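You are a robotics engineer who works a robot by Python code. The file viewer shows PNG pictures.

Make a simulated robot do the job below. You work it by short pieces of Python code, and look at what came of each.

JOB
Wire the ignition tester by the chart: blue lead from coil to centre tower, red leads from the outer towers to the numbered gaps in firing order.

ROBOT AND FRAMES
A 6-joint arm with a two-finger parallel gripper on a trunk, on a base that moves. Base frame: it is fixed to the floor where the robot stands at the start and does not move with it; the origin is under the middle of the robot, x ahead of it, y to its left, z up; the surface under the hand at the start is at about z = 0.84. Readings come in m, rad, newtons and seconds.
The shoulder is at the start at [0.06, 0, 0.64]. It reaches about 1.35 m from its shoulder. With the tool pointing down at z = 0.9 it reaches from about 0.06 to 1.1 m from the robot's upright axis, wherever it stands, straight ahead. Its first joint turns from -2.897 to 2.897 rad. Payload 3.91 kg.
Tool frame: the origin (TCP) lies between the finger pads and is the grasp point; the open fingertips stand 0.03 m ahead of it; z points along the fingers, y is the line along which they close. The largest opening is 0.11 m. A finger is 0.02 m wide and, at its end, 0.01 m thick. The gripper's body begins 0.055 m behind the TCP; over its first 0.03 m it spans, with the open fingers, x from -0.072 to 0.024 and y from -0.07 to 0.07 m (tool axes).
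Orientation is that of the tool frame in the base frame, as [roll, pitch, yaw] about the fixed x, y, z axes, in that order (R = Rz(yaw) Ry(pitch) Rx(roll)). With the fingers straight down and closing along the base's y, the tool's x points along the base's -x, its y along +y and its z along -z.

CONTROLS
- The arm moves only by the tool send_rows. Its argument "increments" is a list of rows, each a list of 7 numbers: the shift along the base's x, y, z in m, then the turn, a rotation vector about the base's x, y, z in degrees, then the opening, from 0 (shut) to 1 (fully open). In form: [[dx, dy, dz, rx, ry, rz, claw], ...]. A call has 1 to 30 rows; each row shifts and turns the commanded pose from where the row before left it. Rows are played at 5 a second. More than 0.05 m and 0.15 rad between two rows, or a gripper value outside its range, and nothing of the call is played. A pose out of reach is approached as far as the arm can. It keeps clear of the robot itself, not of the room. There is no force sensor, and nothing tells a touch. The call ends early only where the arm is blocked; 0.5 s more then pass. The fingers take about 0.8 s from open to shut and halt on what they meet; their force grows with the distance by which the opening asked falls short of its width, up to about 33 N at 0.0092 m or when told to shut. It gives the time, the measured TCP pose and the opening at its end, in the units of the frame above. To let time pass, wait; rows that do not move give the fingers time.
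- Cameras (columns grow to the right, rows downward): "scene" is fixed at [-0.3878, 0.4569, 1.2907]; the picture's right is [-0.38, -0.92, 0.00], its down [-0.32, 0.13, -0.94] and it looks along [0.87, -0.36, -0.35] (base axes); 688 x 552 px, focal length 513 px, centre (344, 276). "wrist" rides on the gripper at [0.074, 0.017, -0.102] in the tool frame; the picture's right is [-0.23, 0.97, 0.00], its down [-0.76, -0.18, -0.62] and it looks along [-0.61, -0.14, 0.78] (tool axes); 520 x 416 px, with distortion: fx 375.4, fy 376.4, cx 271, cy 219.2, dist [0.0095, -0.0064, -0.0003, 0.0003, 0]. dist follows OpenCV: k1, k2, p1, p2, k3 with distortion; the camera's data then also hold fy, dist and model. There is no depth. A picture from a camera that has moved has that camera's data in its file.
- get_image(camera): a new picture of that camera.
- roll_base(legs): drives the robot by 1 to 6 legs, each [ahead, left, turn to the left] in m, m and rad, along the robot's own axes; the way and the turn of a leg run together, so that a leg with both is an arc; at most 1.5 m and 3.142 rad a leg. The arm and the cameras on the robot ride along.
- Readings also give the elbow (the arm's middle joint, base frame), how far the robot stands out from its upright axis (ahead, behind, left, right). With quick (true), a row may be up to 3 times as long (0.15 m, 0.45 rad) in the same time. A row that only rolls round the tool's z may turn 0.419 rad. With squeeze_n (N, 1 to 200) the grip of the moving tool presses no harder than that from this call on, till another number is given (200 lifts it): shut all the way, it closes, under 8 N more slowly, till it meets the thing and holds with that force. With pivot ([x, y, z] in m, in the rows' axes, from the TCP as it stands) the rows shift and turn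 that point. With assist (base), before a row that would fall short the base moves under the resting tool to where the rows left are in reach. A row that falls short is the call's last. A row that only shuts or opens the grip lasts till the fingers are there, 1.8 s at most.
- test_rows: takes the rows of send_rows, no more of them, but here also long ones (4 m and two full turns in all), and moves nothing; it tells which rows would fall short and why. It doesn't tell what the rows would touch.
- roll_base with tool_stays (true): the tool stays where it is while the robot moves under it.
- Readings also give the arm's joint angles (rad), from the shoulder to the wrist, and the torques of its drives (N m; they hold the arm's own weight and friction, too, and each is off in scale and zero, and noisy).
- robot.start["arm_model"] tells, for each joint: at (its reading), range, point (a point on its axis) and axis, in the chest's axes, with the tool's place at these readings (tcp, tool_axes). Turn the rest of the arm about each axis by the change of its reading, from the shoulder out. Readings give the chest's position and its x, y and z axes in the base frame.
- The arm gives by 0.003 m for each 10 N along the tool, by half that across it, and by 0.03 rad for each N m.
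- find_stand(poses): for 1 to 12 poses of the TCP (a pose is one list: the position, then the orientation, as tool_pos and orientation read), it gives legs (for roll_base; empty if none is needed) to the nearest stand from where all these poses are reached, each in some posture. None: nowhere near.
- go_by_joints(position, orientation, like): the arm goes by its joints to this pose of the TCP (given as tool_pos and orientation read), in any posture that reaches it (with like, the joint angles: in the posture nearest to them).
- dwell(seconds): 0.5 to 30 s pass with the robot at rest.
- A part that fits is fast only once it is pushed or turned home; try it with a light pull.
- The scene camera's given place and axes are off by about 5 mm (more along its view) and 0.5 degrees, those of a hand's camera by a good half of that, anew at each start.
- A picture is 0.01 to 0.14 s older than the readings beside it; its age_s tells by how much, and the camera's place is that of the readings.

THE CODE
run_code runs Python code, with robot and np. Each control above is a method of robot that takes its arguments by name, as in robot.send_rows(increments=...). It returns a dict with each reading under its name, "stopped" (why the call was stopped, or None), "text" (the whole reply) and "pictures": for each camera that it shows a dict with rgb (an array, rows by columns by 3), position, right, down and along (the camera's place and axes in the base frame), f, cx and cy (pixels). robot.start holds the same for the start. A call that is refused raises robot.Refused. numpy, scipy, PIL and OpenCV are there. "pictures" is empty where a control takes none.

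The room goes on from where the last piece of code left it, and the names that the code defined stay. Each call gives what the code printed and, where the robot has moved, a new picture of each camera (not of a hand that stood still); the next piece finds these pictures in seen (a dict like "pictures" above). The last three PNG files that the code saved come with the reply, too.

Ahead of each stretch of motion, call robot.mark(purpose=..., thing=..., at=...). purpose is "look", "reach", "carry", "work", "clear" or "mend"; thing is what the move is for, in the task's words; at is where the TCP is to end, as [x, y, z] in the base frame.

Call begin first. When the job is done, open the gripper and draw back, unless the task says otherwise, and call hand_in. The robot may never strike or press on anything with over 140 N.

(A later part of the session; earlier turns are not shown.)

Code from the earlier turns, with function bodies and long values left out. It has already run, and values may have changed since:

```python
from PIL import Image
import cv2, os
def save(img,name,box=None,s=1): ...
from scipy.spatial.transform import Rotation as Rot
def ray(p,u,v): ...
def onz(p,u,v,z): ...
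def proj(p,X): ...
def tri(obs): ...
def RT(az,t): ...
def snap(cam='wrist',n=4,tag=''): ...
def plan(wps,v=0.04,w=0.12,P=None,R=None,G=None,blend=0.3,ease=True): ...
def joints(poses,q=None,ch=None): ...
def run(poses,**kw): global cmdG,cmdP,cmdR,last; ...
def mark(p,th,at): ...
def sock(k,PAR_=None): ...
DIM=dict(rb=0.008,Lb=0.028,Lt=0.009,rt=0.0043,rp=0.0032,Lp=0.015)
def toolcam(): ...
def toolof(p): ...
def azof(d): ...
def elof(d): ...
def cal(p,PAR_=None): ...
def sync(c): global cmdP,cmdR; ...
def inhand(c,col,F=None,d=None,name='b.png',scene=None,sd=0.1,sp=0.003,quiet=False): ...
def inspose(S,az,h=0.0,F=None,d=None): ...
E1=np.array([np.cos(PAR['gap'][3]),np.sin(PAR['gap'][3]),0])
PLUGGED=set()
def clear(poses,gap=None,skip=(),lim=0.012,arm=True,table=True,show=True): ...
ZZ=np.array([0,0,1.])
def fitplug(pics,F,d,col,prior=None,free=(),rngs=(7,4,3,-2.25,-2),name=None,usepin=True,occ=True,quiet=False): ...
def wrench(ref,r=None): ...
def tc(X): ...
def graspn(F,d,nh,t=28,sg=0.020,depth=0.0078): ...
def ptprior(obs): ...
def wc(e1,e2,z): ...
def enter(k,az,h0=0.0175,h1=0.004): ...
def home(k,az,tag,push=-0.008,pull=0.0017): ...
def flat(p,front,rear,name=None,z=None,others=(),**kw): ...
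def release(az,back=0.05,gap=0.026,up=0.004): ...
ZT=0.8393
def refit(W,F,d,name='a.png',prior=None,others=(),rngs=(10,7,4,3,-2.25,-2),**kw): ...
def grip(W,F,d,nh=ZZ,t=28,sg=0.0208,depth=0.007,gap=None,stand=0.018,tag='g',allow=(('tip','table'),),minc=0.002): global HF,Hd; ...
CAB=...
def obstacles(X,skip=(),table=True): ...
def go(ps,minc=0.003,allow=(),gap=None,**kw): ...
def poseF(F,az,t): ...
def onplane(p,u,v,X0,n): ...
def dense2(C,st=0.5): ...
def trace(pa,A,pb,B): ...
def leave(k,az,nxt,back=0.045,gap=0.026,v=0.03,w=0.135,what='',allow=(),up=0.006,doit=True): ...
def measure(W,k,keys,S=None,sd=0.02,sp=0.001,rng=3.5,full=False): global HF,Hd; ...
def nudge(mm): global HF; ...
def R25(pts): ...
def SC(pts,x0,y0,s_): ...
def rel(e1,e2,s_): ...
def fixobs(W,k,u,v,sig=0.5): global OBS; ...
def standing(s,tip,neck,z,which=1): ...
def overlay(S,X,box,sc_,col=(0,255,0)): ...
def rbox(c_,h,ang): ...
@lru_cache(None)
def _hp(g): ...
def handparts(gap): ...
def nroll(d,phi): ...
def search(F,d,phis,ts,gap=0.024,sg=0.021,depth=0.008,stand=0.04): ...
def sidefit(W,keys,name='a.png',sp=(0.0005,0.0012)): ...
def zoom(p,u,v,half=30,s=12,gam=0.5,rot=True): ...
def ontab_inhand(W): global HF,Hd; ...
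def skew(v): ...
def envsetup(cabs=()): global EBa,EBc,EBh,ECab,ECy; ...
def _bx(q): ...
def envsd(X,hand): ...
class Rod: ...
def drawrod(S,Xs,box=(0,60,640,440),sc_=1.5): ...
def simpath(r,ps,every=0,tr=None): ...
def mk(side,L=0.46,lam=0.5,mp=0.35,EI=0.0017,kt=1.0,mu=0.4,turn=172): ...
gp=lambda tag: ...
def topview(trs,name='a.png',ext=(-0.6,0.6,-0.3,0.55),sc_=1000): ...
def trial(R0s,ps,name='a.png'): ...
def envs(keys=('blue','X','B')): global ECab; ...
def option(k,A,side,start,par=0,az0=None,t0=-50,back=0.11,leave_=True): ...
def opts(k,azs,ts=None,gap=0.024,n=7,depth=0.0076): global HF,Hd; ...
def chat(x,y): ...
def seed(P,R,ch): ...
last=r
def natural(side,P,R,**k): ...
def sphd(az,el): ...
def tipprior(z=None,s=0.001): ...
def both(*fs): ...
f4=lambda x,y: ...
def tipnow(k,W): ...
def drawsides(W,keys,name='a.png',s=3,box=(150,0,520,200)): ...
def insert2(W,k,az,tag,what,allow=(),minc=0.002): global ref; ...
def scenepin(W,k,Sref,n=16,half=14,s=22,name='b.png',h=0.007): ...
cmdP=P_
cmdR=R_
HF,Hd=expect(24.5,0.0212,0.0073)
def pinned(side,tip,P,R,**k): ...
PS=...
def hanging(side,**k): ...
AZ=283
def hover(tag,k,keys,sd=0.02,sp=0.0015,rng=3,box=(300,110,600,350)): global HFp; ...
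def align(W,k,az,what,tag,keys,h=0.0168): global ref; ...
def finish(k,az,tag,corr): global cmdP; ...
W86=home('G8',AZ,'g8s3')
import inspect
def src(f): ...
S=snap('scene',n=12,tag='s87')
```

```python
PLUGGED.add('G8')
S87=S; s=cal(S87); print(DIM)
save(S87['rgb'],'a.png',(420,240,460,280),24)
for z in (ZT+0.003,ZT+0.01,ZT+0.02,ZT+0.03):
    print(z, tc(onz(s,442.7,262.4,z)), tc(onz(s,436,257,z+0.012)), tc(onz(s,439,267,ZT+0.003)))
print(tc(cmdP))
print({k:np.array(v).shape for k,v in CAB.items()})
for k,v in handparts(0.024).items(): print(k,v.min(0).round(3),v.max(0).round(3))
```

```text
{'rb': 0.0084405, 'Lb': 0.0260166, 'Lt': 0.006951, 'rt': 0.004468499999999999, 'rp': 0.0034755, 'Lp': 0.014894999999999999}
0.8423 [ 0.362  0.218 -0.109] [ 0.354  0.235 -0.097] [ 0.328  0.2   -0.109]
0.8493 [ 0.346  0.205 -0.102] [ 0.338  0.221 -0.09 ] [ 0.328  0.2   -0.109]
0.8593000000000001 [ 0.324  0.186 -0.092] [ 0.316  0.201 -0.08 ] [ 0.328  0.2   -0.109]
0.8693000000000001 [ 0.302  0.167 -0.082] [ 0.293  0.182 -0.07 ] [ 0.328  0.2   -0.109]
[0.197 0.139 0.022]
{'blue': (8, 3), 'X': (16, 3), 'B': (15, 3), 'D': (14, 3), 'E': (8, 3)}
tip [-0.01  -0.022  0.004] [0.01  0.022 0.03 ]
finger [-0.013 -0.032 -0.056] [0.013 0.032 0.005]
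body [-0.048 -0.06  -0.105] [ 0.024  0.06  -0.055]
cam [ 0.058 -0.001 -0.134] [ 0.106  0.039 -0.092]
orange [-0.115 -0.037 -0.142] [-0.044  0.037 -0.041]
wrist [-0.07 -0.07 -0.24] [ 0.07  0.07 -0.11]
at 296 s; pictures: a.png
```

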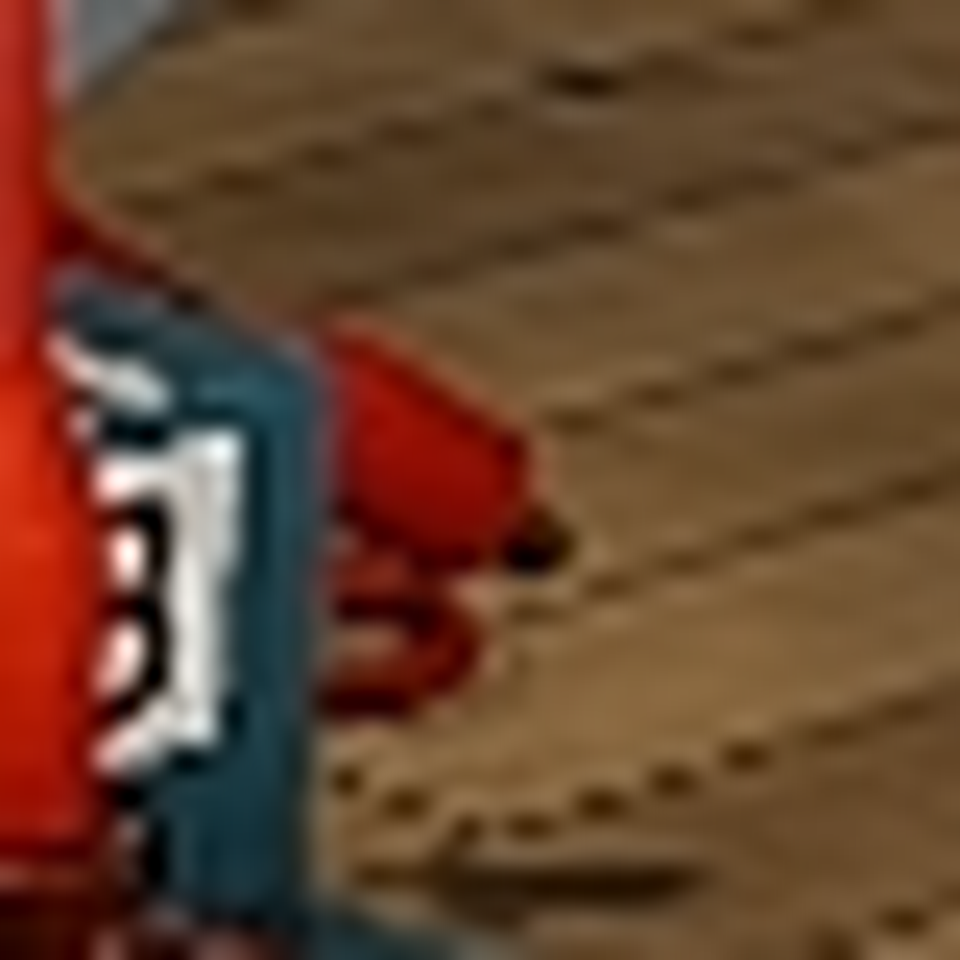

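```python
c=cal(W86)
o1,d1=ray(s,422,249.4); o2,d2=ray(s,435,256.3); npl=np.cross(d1,d2); npl/=np.linalg.norm(npl)
pts=[]
for u,v in [(125,0),(150,40),(175,80),(200,111),(225,132)]:
    X=onplane(c,u,v,o1,npl); pts.append(X); print(tc(X),X[2].round(3),proj(s,X).round(1), np.linalg.norm(X-c['position']).round(3))
Tt=onz(s,442.3,262.6,ZT+0.003); print(Tt,tc(Tt))
dH=Tt-pts[0]; dH/=np.linalg.norm(dH); print(azof(dH),elof(dH))
```

```text
[ 0.237  0.154 -0.041] 0.91 [[429.5 253.4]] 0.099
[ 0.227  0.155 -0.035] 0.916 [[426.3 251.7]] 0.107
[ 0.213  0.156 -0.027] 0.924 [[421.9 249.3]] 0.118
[ 0.198  0.156 -0.019] 0.932 [[417.4 247. ]] 0.131
[ 0.183  0.154 -0.01 ] 0.941 [[413.8 245. ]] 0.145
[ 0.6734 -0.2514  0.8423] [ 0.36   0.217 -0.109]
-46.49536955572662 -25.989864789082723
at 296 s; pictures: none, as the robot has not moved
```

```python
dH=sphd(315,-20); FH=Tt-dH*0.015
CAB['H']=np.array([sock('G8')+[0,0,0.03],wc(0.175,0.138,1.0),wc(0.14,0.145,1.035),wc(0.06,0.15,1.03),wc(0.0,0.16,0.99),wc(0.06,0.16,0.97),wc(0.183,0.154,0.941),wc(0.237,0.154,0.91),FH-dH*0.04])
search(FH,dH,[-30,-15,0,15,30],[28,33])
Pg,Rg,n=graspn(FH,dH,ZZ,30,0.021,0.008); print(tc(Pg),Pg,n)
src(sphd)
```

```text
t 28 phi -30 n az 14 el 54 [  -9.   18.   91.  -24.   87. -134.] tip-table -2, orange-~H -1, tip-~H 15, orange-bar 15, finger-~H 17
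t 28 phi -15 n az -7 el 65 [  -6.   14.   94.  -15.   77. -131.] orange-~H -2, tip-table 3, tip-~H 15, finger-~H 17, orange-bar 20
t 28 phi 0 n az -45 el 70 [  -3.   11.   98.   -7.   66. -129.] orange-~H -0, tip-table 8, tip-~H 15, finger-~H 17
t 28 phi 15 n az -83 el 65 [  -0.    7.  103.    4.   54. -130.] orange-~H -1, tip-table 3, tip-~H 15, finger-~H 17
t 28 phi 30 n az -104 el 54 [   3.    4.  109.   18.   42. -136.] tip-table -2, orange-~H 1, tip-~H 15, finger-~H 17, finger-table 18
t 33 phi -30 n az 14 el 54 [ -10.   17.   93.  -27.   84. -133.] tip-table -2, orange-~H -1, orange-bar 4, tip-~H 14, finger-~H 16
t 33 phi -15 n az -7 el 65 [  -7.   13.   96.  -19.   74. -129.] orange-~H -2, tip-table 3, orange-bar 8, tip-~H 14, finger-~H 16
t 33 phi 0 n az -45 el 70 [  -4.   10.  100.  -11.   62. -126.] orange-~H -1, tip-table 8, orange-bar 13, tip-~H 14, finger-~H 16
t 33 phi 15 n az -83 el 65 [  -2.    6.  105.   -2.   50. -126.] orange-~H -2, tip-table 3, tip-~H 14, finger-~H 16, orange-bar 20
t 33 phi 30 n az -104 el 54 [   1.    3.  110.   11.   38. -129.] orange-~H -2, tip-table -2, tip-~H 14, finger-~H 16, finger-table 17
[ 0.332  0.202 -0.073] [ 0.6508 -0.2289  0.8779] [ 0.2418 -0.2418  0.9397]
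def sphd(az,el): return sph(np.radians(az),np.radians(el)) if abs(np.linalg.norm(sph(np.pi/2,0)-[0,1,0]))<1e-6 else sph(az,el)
at 296 s; pictures: none, as the robot has not moved
```

```python
R1=RT(305,14); P1=wc(0.325,0.19,0.945)
ps=leave('G8',AZ,[(wc(0.285,0.155,0.985),RT(290,-35),0.03/0.11),(P1,R1,0.03/0.11)],back=0.04,gap=0.026)
print(len(ps)); clear(ps); print(np.degrees(joints(ps)[::3]).round(0))
TCm=toolcam(); 
def viewfrom(P,R,X):
    c=dict(cal(W86)); Pt,Rt=toolof(c); 
    return proj(c,Pt+(Rt@(R.T@(np.atleast_2d(X)-P).T)).T).round(0)
print(viewfrom(P1,R1,np.array([Tt,FH-dH*0.04,wc(0.30,0.17,0.865)])))
```

```text
16
close: tip-plugG8 -1.1@0, tip-G8 1.9@0, tip-~H 4.4@1, finger-plugG8 8.1@0
[[   5.    8.  104.   61.   95. -118.]
 [   7.    9.  103.   60.   98. -118.]
 [   7.    9.   97.   46.   97. -118.]
 [   4.   10.   91.   26.   92. -118.]
 [  -1.    9.   92.    7.   82. -119.]
 [  -5.    8.   95.  -13.   70. -116.]]
[[241.  74.]
 [275. 168.]
 [310. 199.]]
at 296 s; pictures: none, as the robot has not moved
```

```python
mark('clear','red lead in gap 8',ps[4][0]); go(ps[:5],allow=[('tip','plugG8'),('tip','G8')])
mark('reach','free plug of the red lead from gap 8',Pg); go(ps[5:])
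W88=snap(tag='w88'); S88=snap('scene',n=8,tag='s88')
Image.fromarray(cv2.resize(W88['rgb'],None,fx=2.4,fy=2.4,interpolation=cv2.INTER_CUBIC)).save('a.png')
save(S88['rgb'],'b.png',(300,120,540,320),5)
```

```text
close: tip-plugG8 -1.1@0, tip-G8 1.9@0, tip-~H 4.4@1, finger-plugG8 8.1@0
t 297.5 stopped None pos [ 0.5637 -0.1574  0.9767] err mm [ 1.9 -1.5 -0.6] rot err deg [-0.06  0.29  0.14] gap 0.0257 q [   8.    9.  102.   59.   99. -118.]
close: 
t 300.1 stopped None pos [ 0.6368 -0.2253  0.9438] err mm [-0.8  0.3 -1.2] rot err deg [ 0.15  0.21 -0.37] gap 0.0295 q [  -5.    7.   95.  -13.   71. -116.]
at 300 s; pictures: scene, wrist, a.png, b.png
```

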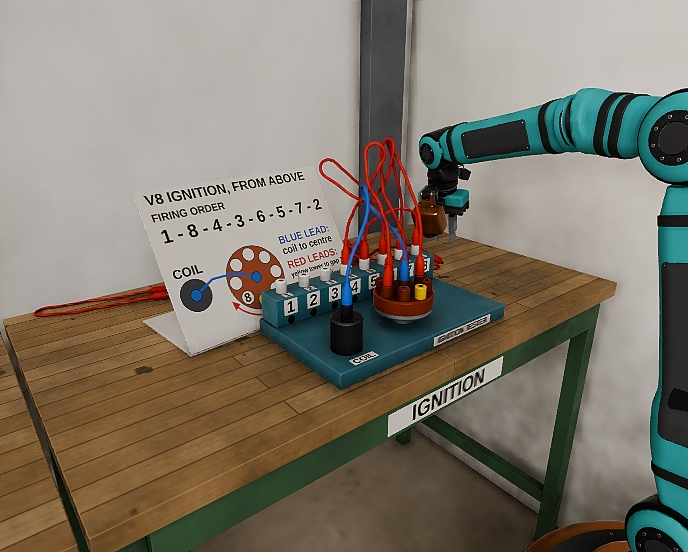

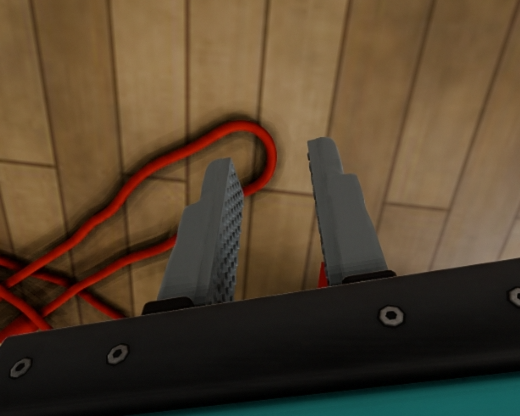

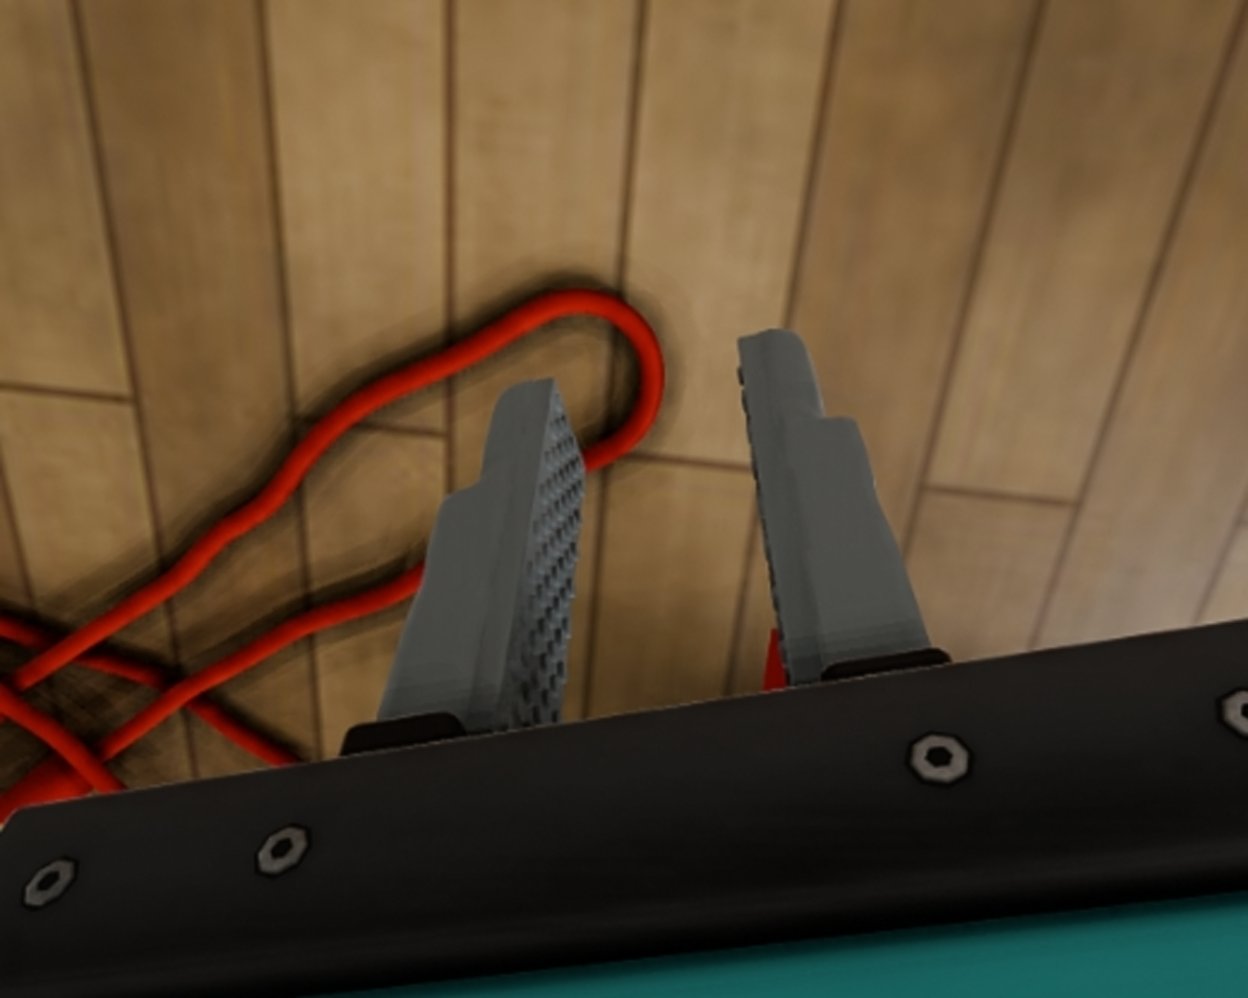

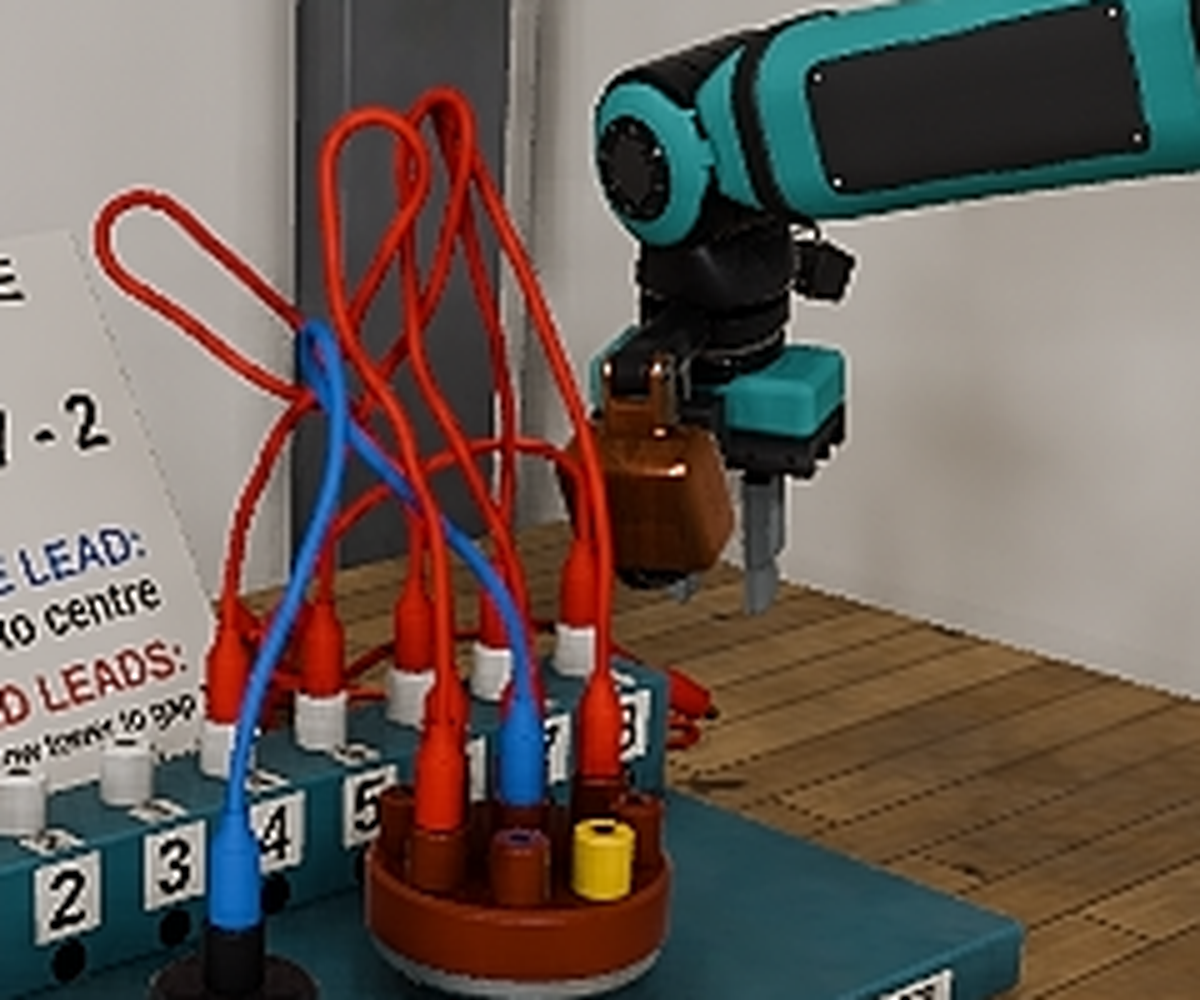

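```python
c88=cal(W88); s88=cal(S88)
save(W88['rgb'],'a.png',(295,235,355,295),14)
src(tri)
for uv in [(330,262),(335,262),(340,261)]:
    X=tri([(c88,*uv),(s88,439.5,260.5)]); print(X if not isinstance(X,tuple) else (tc(X[0]),X[0],X[1:]))
```

```text
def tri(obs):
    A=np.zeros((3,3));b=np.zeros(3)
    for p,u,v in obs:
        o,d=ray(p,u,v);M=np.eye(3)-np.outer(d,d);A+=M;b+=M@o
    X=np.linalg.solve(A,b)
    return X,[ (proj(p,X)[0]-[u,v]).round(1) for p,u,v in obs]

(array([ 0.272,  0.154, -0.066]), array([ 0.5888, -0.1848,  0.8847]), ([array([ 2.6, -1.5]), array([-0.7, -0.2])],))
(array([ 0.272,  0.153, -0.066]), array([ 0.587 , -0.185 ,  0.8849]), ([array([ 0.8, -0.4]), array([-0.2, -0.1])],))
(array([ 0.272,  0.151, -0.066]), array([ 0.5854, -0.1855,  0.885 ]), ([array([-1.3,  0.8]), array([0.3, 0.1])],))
at 300 s; pictures: a.png
```

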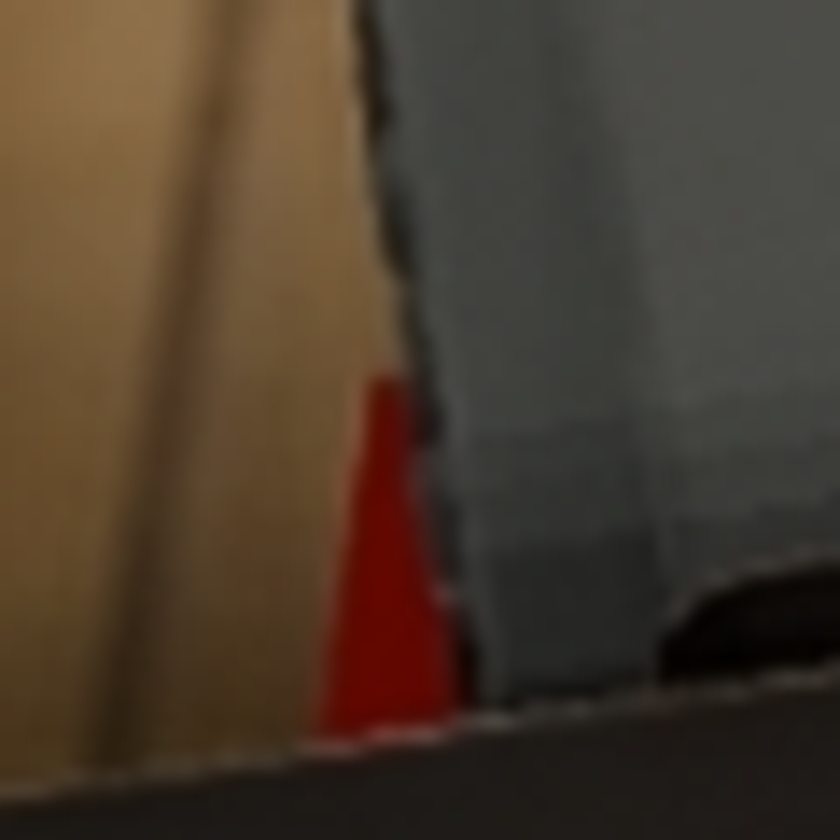

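```python
F0=wc(0.272,0.152,0.885); d0=F0-wc(0.237,0.154,0.91); d0/=np.linalg.norm(d0)
pri=lambda F,d:list((d-d0)/0.08)
FH,dH,_=fitplug([c88,s88],F0,d0,'red',pri,rngs=(4,3,-2.25),name='a.png')
print(tc(FH),FH)
CAB['H']=np.array([sock('G8')+[0,0,0.03],wc(0.175,0.138,1.0),wc(0.14,0.145,1.035),wc(0.06,0.15,1.03),wc(0.0,0.16,0.99),wc(0.06,0.16,0.97),wc(0.183,0.154,0.941),wc(0.213,0.156,0.924),FH-dH*0.04])
search(FH,dH,[-90,-70,-50,-30,0,30,50,70,90],[15,24],gap=0.03)
opts('T1',[150,170,196],[12,18,24])
```

```text
plug F [ 0.5861 -0.1838  0.8849] d [ 0.1759 -0.8046 -0.5672] az -77.7 el -34.6 n 43 rms 0.17 {}
[ 0.271  0.152 -0.066] [ 0.5861 -0.1838  0.8849]
t 15 phi -90 n az 12 el 0 [ -11.   31.   84.  -23.  143. -144.] fore-~H -14, fore-plugG8 -13, body-table 2, wrist-table 18
t 15 phi -70 n az 1 el 16 [  -8.   28.   82.   -7.  134. -129.] 
t 15 phi -50 n az -13 el 32 [  -5.   24.   84.    3.  121. -119.] 
t 15 phi -30 n az -32 el 46 [  -3.   18.   89.   11.  105. -112.] 
t 15 phi 0 n az -78 el 55 [   0.    7.  100.   20.   78. -107.] orange-plugG8 13, orange-~H 13
t 15 phi 30 n az -123 el 46 [   1.   -3.  114.   30.   47. -107.] orange-plugG8 6, orange-~H 11
t 15 phi 50 n az -142 el 32 [  -1.   -8.  123.   44.   24. -113.] orange-plugG8 6, orange-~H 11, orange-G8 19
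t 15 phi 70 n az -156 el 16 [  -5.  -10.  131.  139.    8. -200.] orange-plugG8 8, orange-bar 11, body-base 13, orange-G8 14, orange-~H 14
t 15 phi 90 n az -168 el 0 [-10.  -8. 137.  20. -32. -72.] cam-table -13, body-base -13, wrist-base -11, fore-base -5, orange-bar -4
t 24 phi -90 n az 12 el 0 [ -13.   30.   85.  -28.  138. -149.] fore-~H -22, fore-plugG8 -13, fore-~E 4, body-table 10, fore-plugG7 14
t 24 phi -70 n az 1 el 16 [ -10.   27.   83.  -14.  129. -133.] 
t 24 phi -50 n az -13 el 32 [  -8.   22.   85.   -4.  117. -121.] orange-plugG8 14, orange-~H 16
t 24 phi -30 n az -32 el 46 [  -5.   16.   89.    3.  103. -112.] orange-plugG8 5, orange-~H 6
t 24 phi 0 n az -78 el 55 [  -3.    6.  100.   11.   76. -102.] orange-plugG8 -5, orange-~H -1
t 24 phi 30 n az -123 el 46 [ -3.  -3. 113.  15.  45. -93.] orange-plugG8 -6, orange-~H 0, orange-G8 15
t 24 phi 50 n az -142 el 32 [ -5.  -8. 122.  13.  23. -82.] orange-plugG8 -7, orange-~H -1, orange-G8 9
t 24 phi 70 n az -156 el 16 [ -9. -10. 129. -89.   6.  30.] orange-plugG8 -7, orange-~H -0, orange-G8 5, orange-bar 6, body-base 13
t 24 phi 90 n az -168 el 0 [ -14.   -8.  134. -134.   30.   86.] body-base -13, orange-bar -8, orange-plugG8 -5, cam-table 2, orange-G8 2
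T1 12 150 [-65.  -9. 128. -77.  89. 119.] tip-plugT2 -1, tip-T2 2, tip-T0 2, tip-~B 10, finger-T1 14, body-~blue 16, finger-plugT2 19
T1 12 170 [-64. -17. 134. -86.  71. 115.] tip-T0 2, tip-plugT2 4, tip-T2 7, tip-~B 12, finger-T1 14, finger-T0 15
T1 12 196 [ -55.  -27.  141. -101.   38.  114.] tip-T0 4, finger-T0 7, tip-plugT2 12, tip-plugC 14, finger-T1 14, tip-T2 15, tip-C 16
T1 18 150 [-64. -10. 126. -72.  86. 116.] tip-plugT2 -1, tip-T2 3, tip-T0 4, tip-~B 10, orange-~blue 13, body-~blue 15, finger-T1 17
T1 18 170 [-63. -18. 132. -80.  68. 110.] tip-T0 2, tip-plugT2 4, tip-T2 9, tip-~B 12, finger-T1 17, finger-T0 18
T1 18 196 [-54. -27. 138. -88.  36. 101.] tip-T0 4, finger-T0 10, tip-plugT2 12, tip-plugC 14, finger-T1 17, tip-T2 17, tip-C 18
T1 24 150 [-63. -11. 124. -67.  84. 113.] tip-plugT2 -1, tip-T2 5, orange-~blue 5, tip-T0 5, tip-~B 10, body-~blue 15, finger-plugT2 18
T1 24 170 [-62. -19. 130. -72.  66. 104.] tip-T0 3, tip-plugT2 4, tip-T2 11, tip-~B 12, finger-T1 19
T1 24 196 [-53. -27. 136. -75.  35.  88.] tip-T0 5, tip-plugT2 12, finger-T0 13, tip-plugC 14, tip-~B 19, tip-T2 19, tip-~blue 19
at 300 s; pictures: a.png
```

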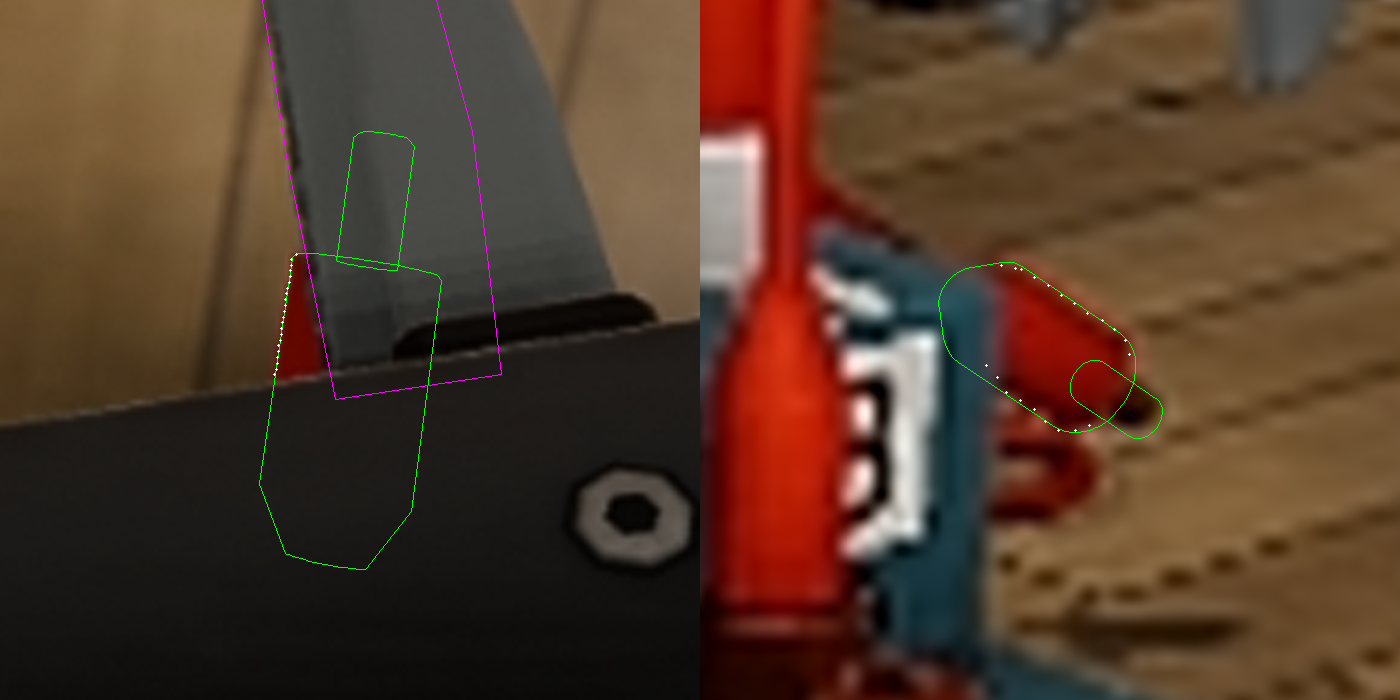

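```python
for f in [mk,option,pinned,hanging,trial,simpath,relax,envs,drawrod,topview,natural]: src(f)
print(PS)
r_=mk(1); print(type(r_), [a for a in dir(r_) if not a.startswith('__')])
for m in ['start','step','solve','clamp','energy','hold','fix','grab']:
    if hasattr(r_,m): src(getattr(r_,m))
```

```text
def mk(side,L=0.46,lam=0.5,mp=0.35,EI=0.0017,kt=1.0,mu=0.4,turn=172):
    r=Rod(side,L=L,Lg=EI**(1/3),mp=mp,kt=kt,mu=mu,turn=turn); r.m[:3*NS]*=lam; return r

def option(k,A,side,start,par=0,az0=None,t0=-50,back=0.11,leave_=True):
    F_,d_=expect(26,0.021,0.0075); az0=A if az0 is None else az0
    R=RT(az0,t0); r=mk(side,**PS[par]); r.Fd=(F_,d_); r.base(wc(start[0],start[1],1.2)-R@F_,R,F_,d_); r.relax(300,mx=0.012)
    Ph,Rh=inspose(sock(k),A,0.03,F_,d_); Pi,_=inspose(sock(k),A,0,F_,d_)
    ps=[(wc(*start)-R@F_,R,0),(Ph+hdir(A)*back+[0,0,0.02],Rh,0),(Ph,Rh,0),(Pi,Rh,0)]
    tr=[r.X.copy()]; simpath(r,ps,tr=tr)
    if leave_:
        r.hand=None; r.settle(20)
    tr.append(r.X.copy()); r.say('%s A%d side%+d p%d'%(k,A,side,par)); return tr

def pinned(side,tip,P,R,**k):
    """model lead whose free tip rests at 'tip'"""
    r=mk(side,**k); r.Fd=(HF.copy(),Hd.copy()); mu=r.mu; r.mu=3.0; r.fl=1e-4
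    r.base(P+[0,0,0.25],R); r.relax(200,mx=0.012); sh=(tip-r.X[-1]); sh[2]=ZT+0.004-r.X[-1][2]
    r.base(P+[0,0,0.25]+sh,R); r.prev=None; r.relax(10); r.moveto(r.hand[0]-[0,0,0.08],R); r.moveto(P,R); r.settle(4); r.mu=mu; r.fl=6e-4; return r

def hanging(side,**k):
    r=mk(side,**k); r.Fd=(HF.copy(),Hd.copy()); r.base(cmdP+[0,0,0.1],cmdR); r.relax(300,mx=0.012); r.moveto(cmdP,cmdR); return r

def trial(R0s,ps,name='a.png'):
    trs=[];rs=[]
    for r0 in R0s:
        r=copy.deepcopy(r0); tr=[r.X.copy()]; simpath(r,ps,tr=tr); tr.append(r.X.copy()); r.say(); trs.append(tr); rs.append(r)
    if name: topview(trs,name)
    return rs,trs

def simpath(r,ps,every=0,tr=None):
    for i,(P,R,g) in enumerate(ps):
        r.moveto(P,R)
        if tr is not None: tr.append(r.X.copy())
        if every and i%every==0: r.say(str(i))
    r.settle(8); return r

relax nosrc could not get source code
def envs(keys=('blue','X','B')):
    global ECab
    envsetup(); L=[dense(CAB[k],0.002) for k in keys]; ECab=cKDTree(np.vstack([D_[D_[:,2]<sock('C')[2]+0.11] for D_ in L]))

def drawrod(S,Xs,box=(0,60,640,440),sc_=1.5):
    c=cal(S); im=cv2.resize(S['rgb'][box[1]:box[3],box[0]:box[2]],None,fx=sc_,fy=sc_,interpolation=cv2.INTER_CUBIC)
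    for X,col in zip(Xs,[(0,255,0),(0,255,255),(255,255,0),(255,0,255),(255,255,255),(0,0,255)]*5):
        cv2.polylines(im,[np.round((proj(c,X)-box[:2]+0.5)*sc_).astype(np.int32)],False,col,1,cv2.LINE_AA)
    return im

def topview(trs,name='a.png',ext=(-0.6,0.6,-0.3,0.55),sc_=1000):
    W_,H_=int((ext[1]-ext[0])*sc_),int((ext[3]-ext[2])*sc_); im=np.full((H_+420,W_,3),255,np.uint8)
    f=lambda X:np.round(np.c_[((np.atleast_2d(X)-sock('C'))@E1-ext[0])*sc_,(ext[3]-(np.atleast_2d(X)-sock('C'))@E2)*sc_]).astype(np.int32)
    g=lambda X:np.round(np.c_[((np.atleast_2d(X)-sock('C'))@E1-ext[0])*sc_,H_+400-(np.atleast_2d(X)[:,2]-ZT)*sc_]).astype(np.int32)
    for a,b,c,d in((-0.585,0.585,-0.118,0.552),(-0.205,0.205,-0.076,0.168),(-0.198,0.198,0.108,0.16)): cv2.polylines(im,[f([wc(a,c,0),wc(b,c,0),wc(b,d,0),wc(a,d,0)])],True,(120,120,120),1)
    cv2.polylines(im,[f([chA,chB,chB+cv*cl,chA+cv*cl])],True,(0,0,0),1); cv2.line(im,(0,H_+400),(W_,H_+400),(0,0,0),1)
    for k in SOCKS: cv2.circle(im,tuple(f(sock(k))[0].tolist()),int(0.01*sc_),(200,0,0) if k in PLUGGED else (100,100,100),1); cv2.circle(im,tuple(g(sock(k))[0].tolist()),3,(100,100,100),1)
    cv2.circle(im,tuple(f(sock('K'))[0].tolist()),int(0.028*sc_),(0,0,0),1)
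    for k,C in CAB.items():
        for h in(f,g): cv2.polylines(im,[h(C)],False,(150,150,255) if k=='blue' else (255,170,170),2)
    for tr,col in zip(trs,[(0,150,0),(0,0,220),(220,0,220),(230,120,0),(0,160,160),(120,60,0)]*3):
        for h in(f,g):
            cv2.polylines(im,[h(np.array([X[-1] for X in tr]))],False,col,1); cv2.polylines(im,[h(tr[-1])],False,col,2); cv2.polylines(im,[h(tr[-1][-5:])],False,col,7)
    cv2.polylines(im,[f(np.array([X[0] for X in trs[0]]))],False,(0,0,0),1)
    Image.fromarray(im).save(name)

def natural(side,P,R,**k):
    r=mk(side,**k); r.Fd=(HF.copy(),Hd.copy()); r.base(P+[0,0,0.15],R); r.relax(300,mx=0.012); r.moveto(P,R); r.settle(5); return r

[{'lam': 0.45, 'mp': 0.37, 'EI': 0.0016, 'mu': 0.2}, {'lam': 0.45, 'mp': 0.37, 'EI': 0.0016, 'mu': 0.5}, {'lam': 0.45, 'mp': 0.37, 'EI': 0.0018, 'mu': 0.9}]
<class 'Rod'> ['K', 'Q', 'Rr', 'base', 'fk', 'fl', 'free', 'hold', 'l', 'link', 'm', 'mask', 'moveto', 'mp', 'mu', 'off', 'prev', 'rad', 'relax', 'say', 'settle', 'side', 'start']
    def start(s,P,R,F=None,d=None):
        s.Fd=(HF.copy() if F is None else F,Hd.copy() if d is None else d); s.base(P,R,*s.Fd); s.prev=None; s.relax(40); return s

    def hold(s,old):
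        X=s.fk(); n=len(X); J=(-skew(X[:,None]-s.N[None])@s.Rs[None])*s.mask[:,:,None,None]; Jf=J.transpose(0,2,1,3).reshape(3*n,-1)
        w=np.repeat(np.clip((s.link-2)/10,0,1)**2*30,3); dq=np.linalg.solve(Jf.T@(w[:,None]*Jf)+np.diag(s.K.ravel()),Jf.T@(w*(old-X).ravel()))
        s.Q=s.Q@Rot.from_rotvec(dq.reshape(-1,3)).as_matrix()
at 300 s; pictures: none, as the robot has not moved
```

```python
search(FH,dH,[-45,-40,-35],[22,24,26],gap=0.03)
PHI=-40; TT=23
Pg,Rg,n=graspn(FH,dH,nroll(dH,PHI),TT,0.0212,0.0086)
ps=plan([(Pg+n*0.035,Rg,0.032/0.11)],v=0.025,w=0.11)
clear(ps,lim=0.025); print(np.degrees(joints(ps)).round(0)); print(viewfrom(ps[-1][0],Rg,np.array([FH+dH*0.015,FH,FH-dH*0.033])))
```

```text
t 22 phi -45 n az -17 el 36 [  -7.   21.   85.   -0.  115. -118.] orange-plugG8 15, orange-~H 17
t 22 phi -40 n az -22 el 39 [  -6.   20.   86.    2.  111. -116.] orange-plugG8 13, orange-~H 15
t 22 phi -35 n az -27 el 42 [  -5.   18.   87.    3.  107. -114.] orange-plugG8 11, orange-~H 12
t 24 phi -45 n az -17 el 36 [  -7.   21.   85.   -2.  114. -118.] orange-plugG8 12, orange-~H 14
t 24 phi -40 n az -22 el 39 [  -7.   19.   86.    0.  110. -116.] orange-plugG8 10, orange-~H 11
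t 24 phi -35 n az -27 el 42 [  -6.   18.   88.    2.  106. -114.] orange-plugG8 7, orange-~H 9
t 26 phi -45 n az -17 el 36 [  -8.   21.   86.   -3.  113. -118.] orange-plugG8 9, orange-~H 11
t 26 phi -40 n az -22 el 39 [  -7.   19.   87.   -1.  110. -116.] orange-plugG8 6, orange-~H 8
t 26 phi -35 n az -27 el 42 [  -6.   18.   88.    0.  106. -114.] orange-plugG8 3, orange-~H 5
close: orange-plugG8 23.4@0, orange-~H 24.0@0
[[  -5.    8.   94.  -12.   73. -116.]
 [  -5.   10.   92.  -10.   79. -117.]
 [  -5.   12.   90.   -9.   85. -117.]
 [  -5.   14.   88.   -7.   91. -118.]
 [  -5.   16.   86.   -5.   96. -118.]
 [  -5.   17.   84.   -4.  101. -118.]
 [  -5.   19.   83.   -2.  107. -117.]
 [  -5.   21.   82.   -0.  111. -117.]
 [  -5.   22.   81.    0.  114. -117.]]
[[266. 102.]
 [273. 134.]
 [287. 200.]]
at 300 s; pictures: none, as the robot has not moved
```

```python
PHI=-38; TT=23
Pg,Rg,n=graspn(FH,dH,nroll(dH,PHI),TT,0.0212,0.0086)
mark('reach','free plug of the red lead from gap 8',Pg)
go(plan([(Pg+n*0.032,Rg,0.032/0.11)],v=0.025,w=0.12))
W89=snap(tag='w89'); S89=snap('scene',n=12,tag='s89')
FH2,dH2,_=fitplug([cal(W89),cal(S89),c88],FH,dH,'red',lambda F,d:list((d-dH)/0.1),rngs=(7,4,3,-2.25,-2),name='a.png')
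print(tc(FH2),(FH2-FH)*1000)
Image.fromarray(cv2.resize(W89['rgb'],None,fx=2,fy=2,interpolation=cv2.INTER_CUBIC)).save('b.png')
```

```text
close: 
t 302.4 stopped None pos [ 0.6206 -0.181   0.9328] err mm [ 0.7  0.5 -0.8] rot err deg [ 0.21  0.12 -0.05] gap 0.0319 q [  -5.   20.   82.    1.  112. -116.]
plug F [ 0.5858 -0.1832  0.8841] d [ 0.1699 -0.8075 -0.5649] az -78.1 el -34.4 n 240 rms 0.18 {}
[ 0.27   0.152 -0.067] [-0.3117  0.5502 -0.8193]
at 302 s; pictures: scene, wrist, b.png
```

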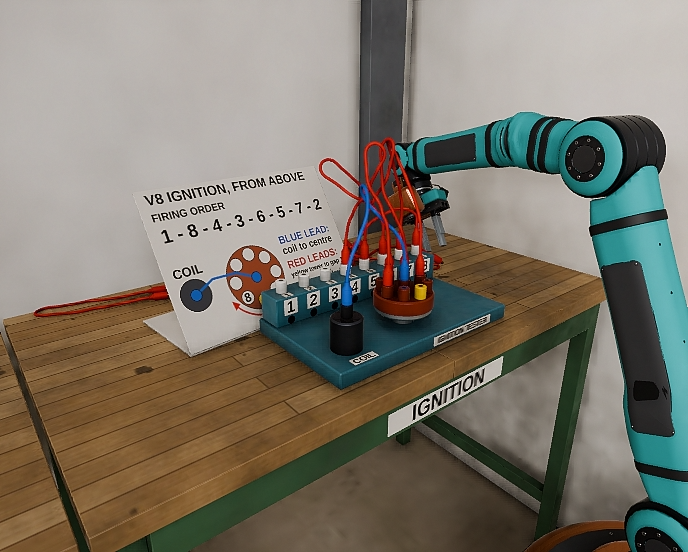

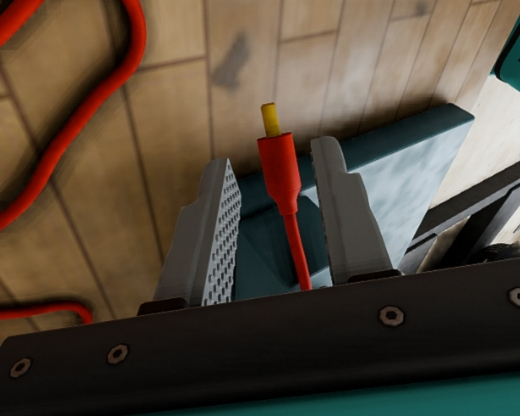

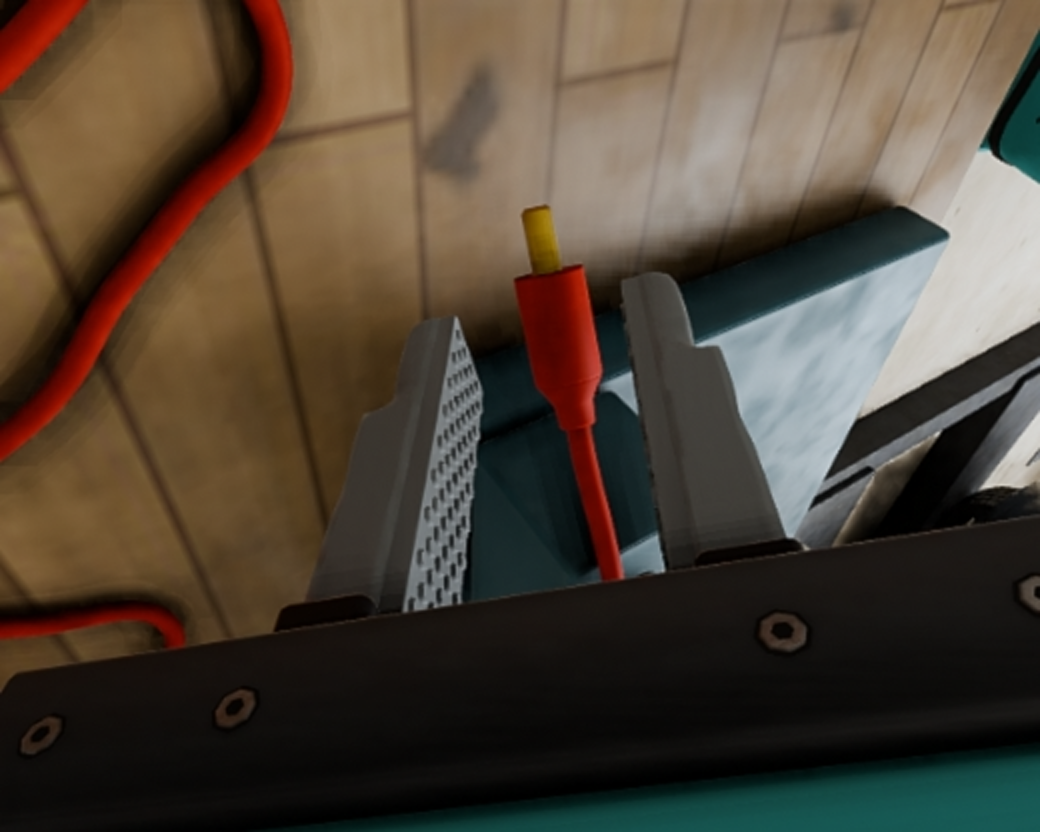

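```python
FH,dH=FH2,dH2
W90=grip(W89,FH,dH,nh=nroll(dH,PHI),t=TT,sg=0.0212,depth=0.0086,gap=0.027,tag='w90')
S90=snap('scene',n=12,tag='s90')
print(last['finger_gap'])
save(S90['rgb'],'a.png',(300,120,540,320),5)
```

```text
sync [ 0.7 -0.3 -0.6] [ 0.16  0.12 -0.04]
close: orange-plugG8 9.2@3, orange-~H 11.1@3
t 304.2 stopped None pos [ 0.598  -0.17    0.9119] err mm [ 0.6  1.2 -0.1] rot err deg [-0.27  0.14 -0.09] gap 0.0153 q [  -6.   19.   87.    2.  109. -114.]
force [0.8 0.4 2.2]
expect [0.0129 0.     0.0299]
plug F [ 0.5863 -0.1822  0.8837] d [ 0.1828 -0.8042 -0.5655] az -77.2 el -34.4 n 117 rms 0.14 {}
in hand F [ 0.0128 -0.0004  0.0302] d [ 0.9224 -0.0163  0.3859] angle 22.7 tip [ 0.0265 -0.0006  0.036 ]
0.0153
at 304 s; pictures: scene, wrist, b.png, a.png
```

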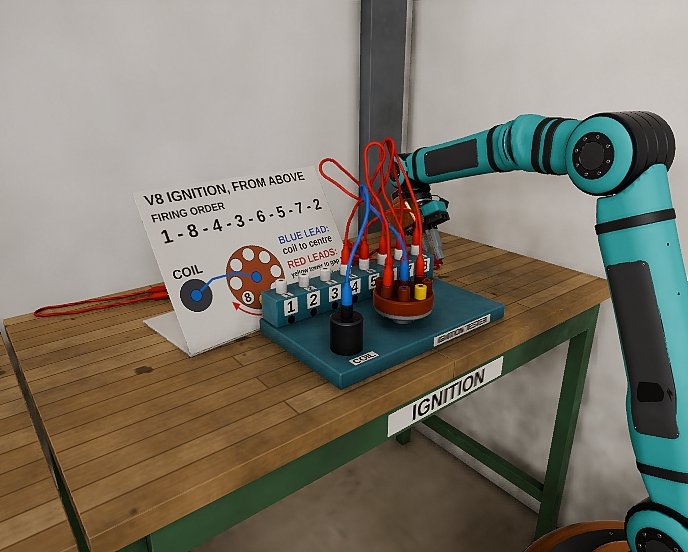

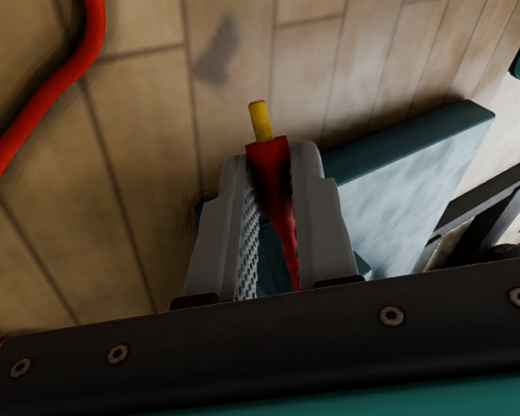

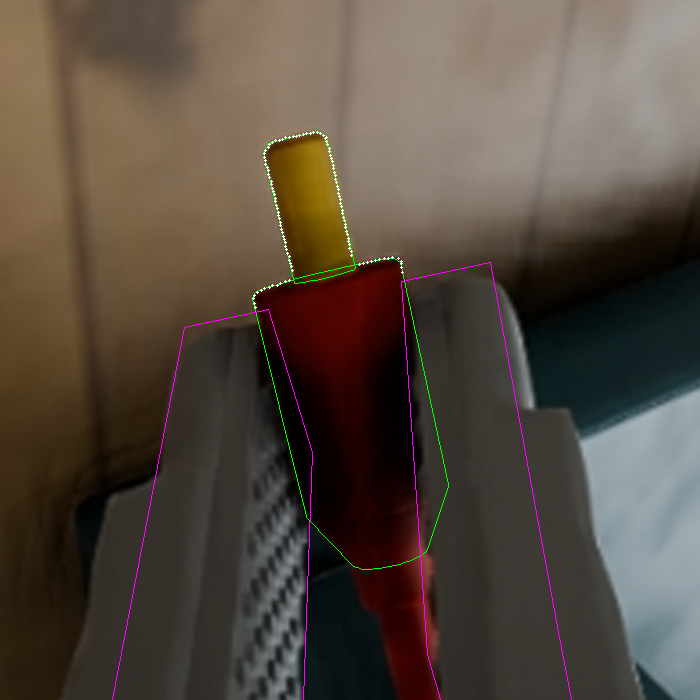

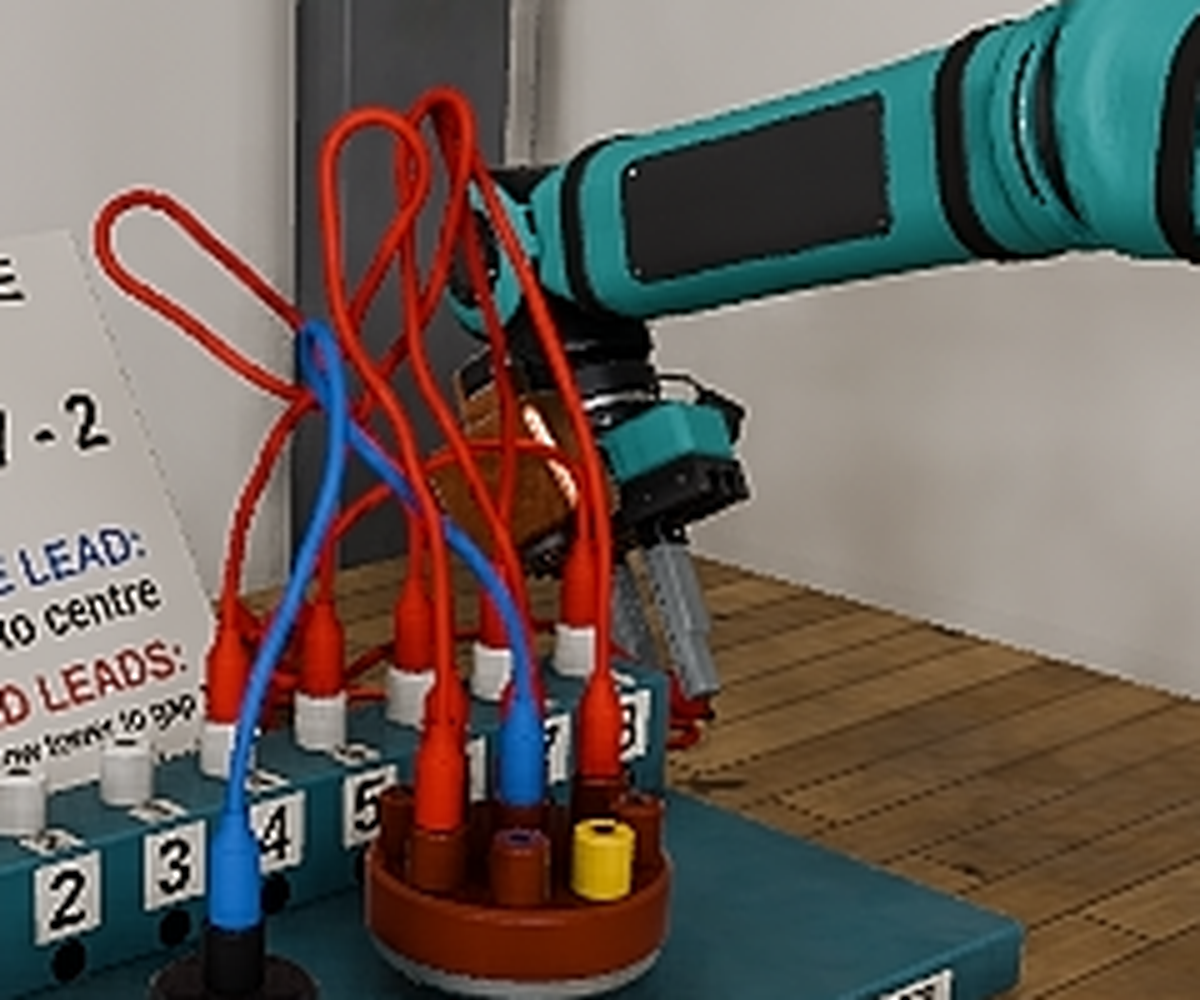

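```python
s=cal(S87)
print([tc(onz(s,u,v,0.0)) for u,v in [(418,428),(480,470),(540,512)]],[onz(s,u,v,0.0) for u,v in [(418,428),(540,512)]])
HF90,Hd90=HF.copy(),Hd.copy()
opts('T1',[180,190,200,210],gap=0.024)
AZ=196
Pt,Rt=cmdP,cmdR
R_a=Rot.from_rotvec(Rot.from_matrix(RT(280,-30)@Rt.T).as_rotvec()*0.5).as_matrix()@Rt
wp=[(wc(0.33,0.155,0.925)-R_a@HF,R_a,0),(*poseF(wc(0.45,0.12,1.05),268,-45),0),(*poseF(wc(0.40,0.0,1.08),245,-58),0),(*poseF(wc(0.20,-0.11,1.05),215,-65),0),(*poseF(wc(0.0,-0.085,1.005),AZ,-67),0),(*inspose(sock('T1'),AZ,0.038),0),(*inspose(sock('T1'),AZ,0.022),0)]
ps=plan(wp,v=0.04,w=0.12); print(len(ps)); clear(ps,lim=0.025); print(np.degrees(joints(ps)[::2]).round(0))
```

```text
[array([ 0.648,  0.525, -0.951]), array([ 0.65 ,  0.225, -0.951]), array([ 0.647, -0.013, -0.951])] [array([ 1.0489, -0.4434,  0.    ]), array([ 0.5324, -0.591 ,  0.    ])]
T1 None 180 [-60. -22. 133. -76.  55. 101.] tip-T0 3, tip-plugT2 7, tip-~B 14, tip-T2 14, finger-T0 15, finger-T1 19, tip-plugC 19
T1 None 190 [-56. -26. 135. -78.  43.  96.] tip-T0 4, tip-plugT2 10, finger-T0 13, tip-plugC 15, tip-~B 17, tip-T2 17, finger-T1 19
T1 None 200 [-51. -28. 137. -76.  29.  88.] tip-T0 5, tip-plugC 12, finger-T0 12, tip-plugT2 13, tip-~blue 18, tip-C 18, finger-T1 19
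T1 None 210 [-44. -30. 138. -66.  14.  72.] tip-T0 7, tip-plugC 10, finger-T0 12, tip-plugT2 14, tip-C 15, tip-~blue 16, finger-T1 19
27
close: tip-plugT2 15.6@26, tip-~B 18.0@26, tip-plugC 18.7@26, tip-~blue 19.3@26, orange-plugG8 20.0@0, orange-~H 21.8@0, tip-~H 23.5@0, tip-T1 24.9@26
[[  -5.   18.   87.    4.  108. -114.]
 [   1.   16.   86.   11.  103. -114.]
 [   8.   14.   85.   21.  102. -113.]
 [  15.   12.   84.   31.  102. -111.]
 [  22.   11.   83.   41.  102. -108.]
 [  27.    3.   92.   49.   97. -104.]
 [  31.   -6.  103.   57.   92. -100.]
 [  30.  -16.  113.   61.   83.  -95.]
 [  27.  -27.  123.   63.   72.  -87.]
 [  18.  -38.  130.   61.   56.  -74.]
 [  -9.  -43.  134.   37.   30.  -41.]
 [ -40.  -41.  135.  -41.   26.   46.]
 [ -55.  -33.  134.  -67.   39.   79.]
 [ -53.  -28.  134.  -74.   35.   87.]]
at 304 s; pictures: none, as the robot has not moved
```

```python
_ob0=obstacles
def obstacles(X,skip=(),table=True):
    O=_ob0(X,skip,table); O['wall']=0.605-(np.atleast_2d(X)-sock('C'))@E1; return O
R_a=Rot.from_rotvec(Rot.from_matrix(RT(265,-25)@Rt.T).as_rotvec()*0.45).as_matrix()@Rt
wp=[(wc(0.325,0.155,0.93)-R_a@HF,R_a,0),(*poseF(wc(0.385,0.11,1.06),255,-28),0),(*poseF(wc(0.38,-0.03,1.11),232,-42),0)]
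wp2=[(*poseF(wc(0.20,-0.12,1.06),212,-47),0),(*poseF(wc(0.01,-0.10,1.005),AZ+2,-56),0),(*inspose(sock('T1'),AZ,0.038),0),(*inspose(sock('T1'),AZ,0.022),0)]
ps=plan(wp+wp2,v=0.036,w=0.12); print(len(ps)); clear(ps,lim=0.04); print(np.degrees(joints(ps)[::2]).round(0))
```

```text
29
close: tip-plugT2 15.6@28, orange-plugG8 17.4@0, tip-~B 18.0@28, tip-plugC 18.7@28, orange-~H 19.0@0, tip-~blue 19.3@28, tip-~H 22.0@0, tip-T1 24.9@28, finger-~H 25.7@0, tip-T0 26.0@28, tip-T2 31.2@28, tip-C 32.3@28, finger-T0 34.4@28, finger-T1 37.2@28, finger-plugT2 38.8@28, finger-plugC 39.2@28, tip-T7 39.8@28
[[  -5.   18.   87.    3.  108. -113.]
 [   0.   16.   86.    9.  103. -109.]
 [   5.   12.   86.   15.   99. -104.]
 [   9.    8.   87.   21.   95.  -98.]
 [  13.    4.   87.   26.   91.  -91.]
 [  18.   -2.   92.   32.   87.  -87.]
 [  24.   -9.   98.   38.   85.  -83.]
 [  26.  -17.  105.   42.   81.  -78.]
 [  22.  -25.  113.   41.   73.  -69.]
 [  14.  -33.  119.   37.   65.  -57.]
 [  -1.  -39.  124.   27.   52.  -37.]
 [ -23.  -40.  128.    2.   40.   -2.]
 [ -44.  -38.  130.  -32.   40.   40.]
 [ -52.  -32.  132.  -57.   38.   69.]
 [ -53.  -28.  134.  -74.   35.   87.]]
at 304 s; pictures: none, as the robot has not moved
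```

```python
ref=last
mark('carry','red lead from gap 8 to the tower clockwise of the yellow one',ps[-1][0])
go(ps[:17]); print(wrench(ref))
S91=snap('scene',n=6,tag='s91'); save(S91['rgb'],'a.png',(280,60,600,340),4)
```

```text
close: 
t 308.2 stopped None pos [ 0.3647 -0.2744  1.1148] err mm [-1.   0.4 -1.3] rot err deg [ 0.01  0.29 -0.21] gap 0.0152 q [ 21. -25. 113.  41.  73. -69.]
[-39.6  -7.7  16.1]
at 308 s; pictures: scene, wrist, a.png
```

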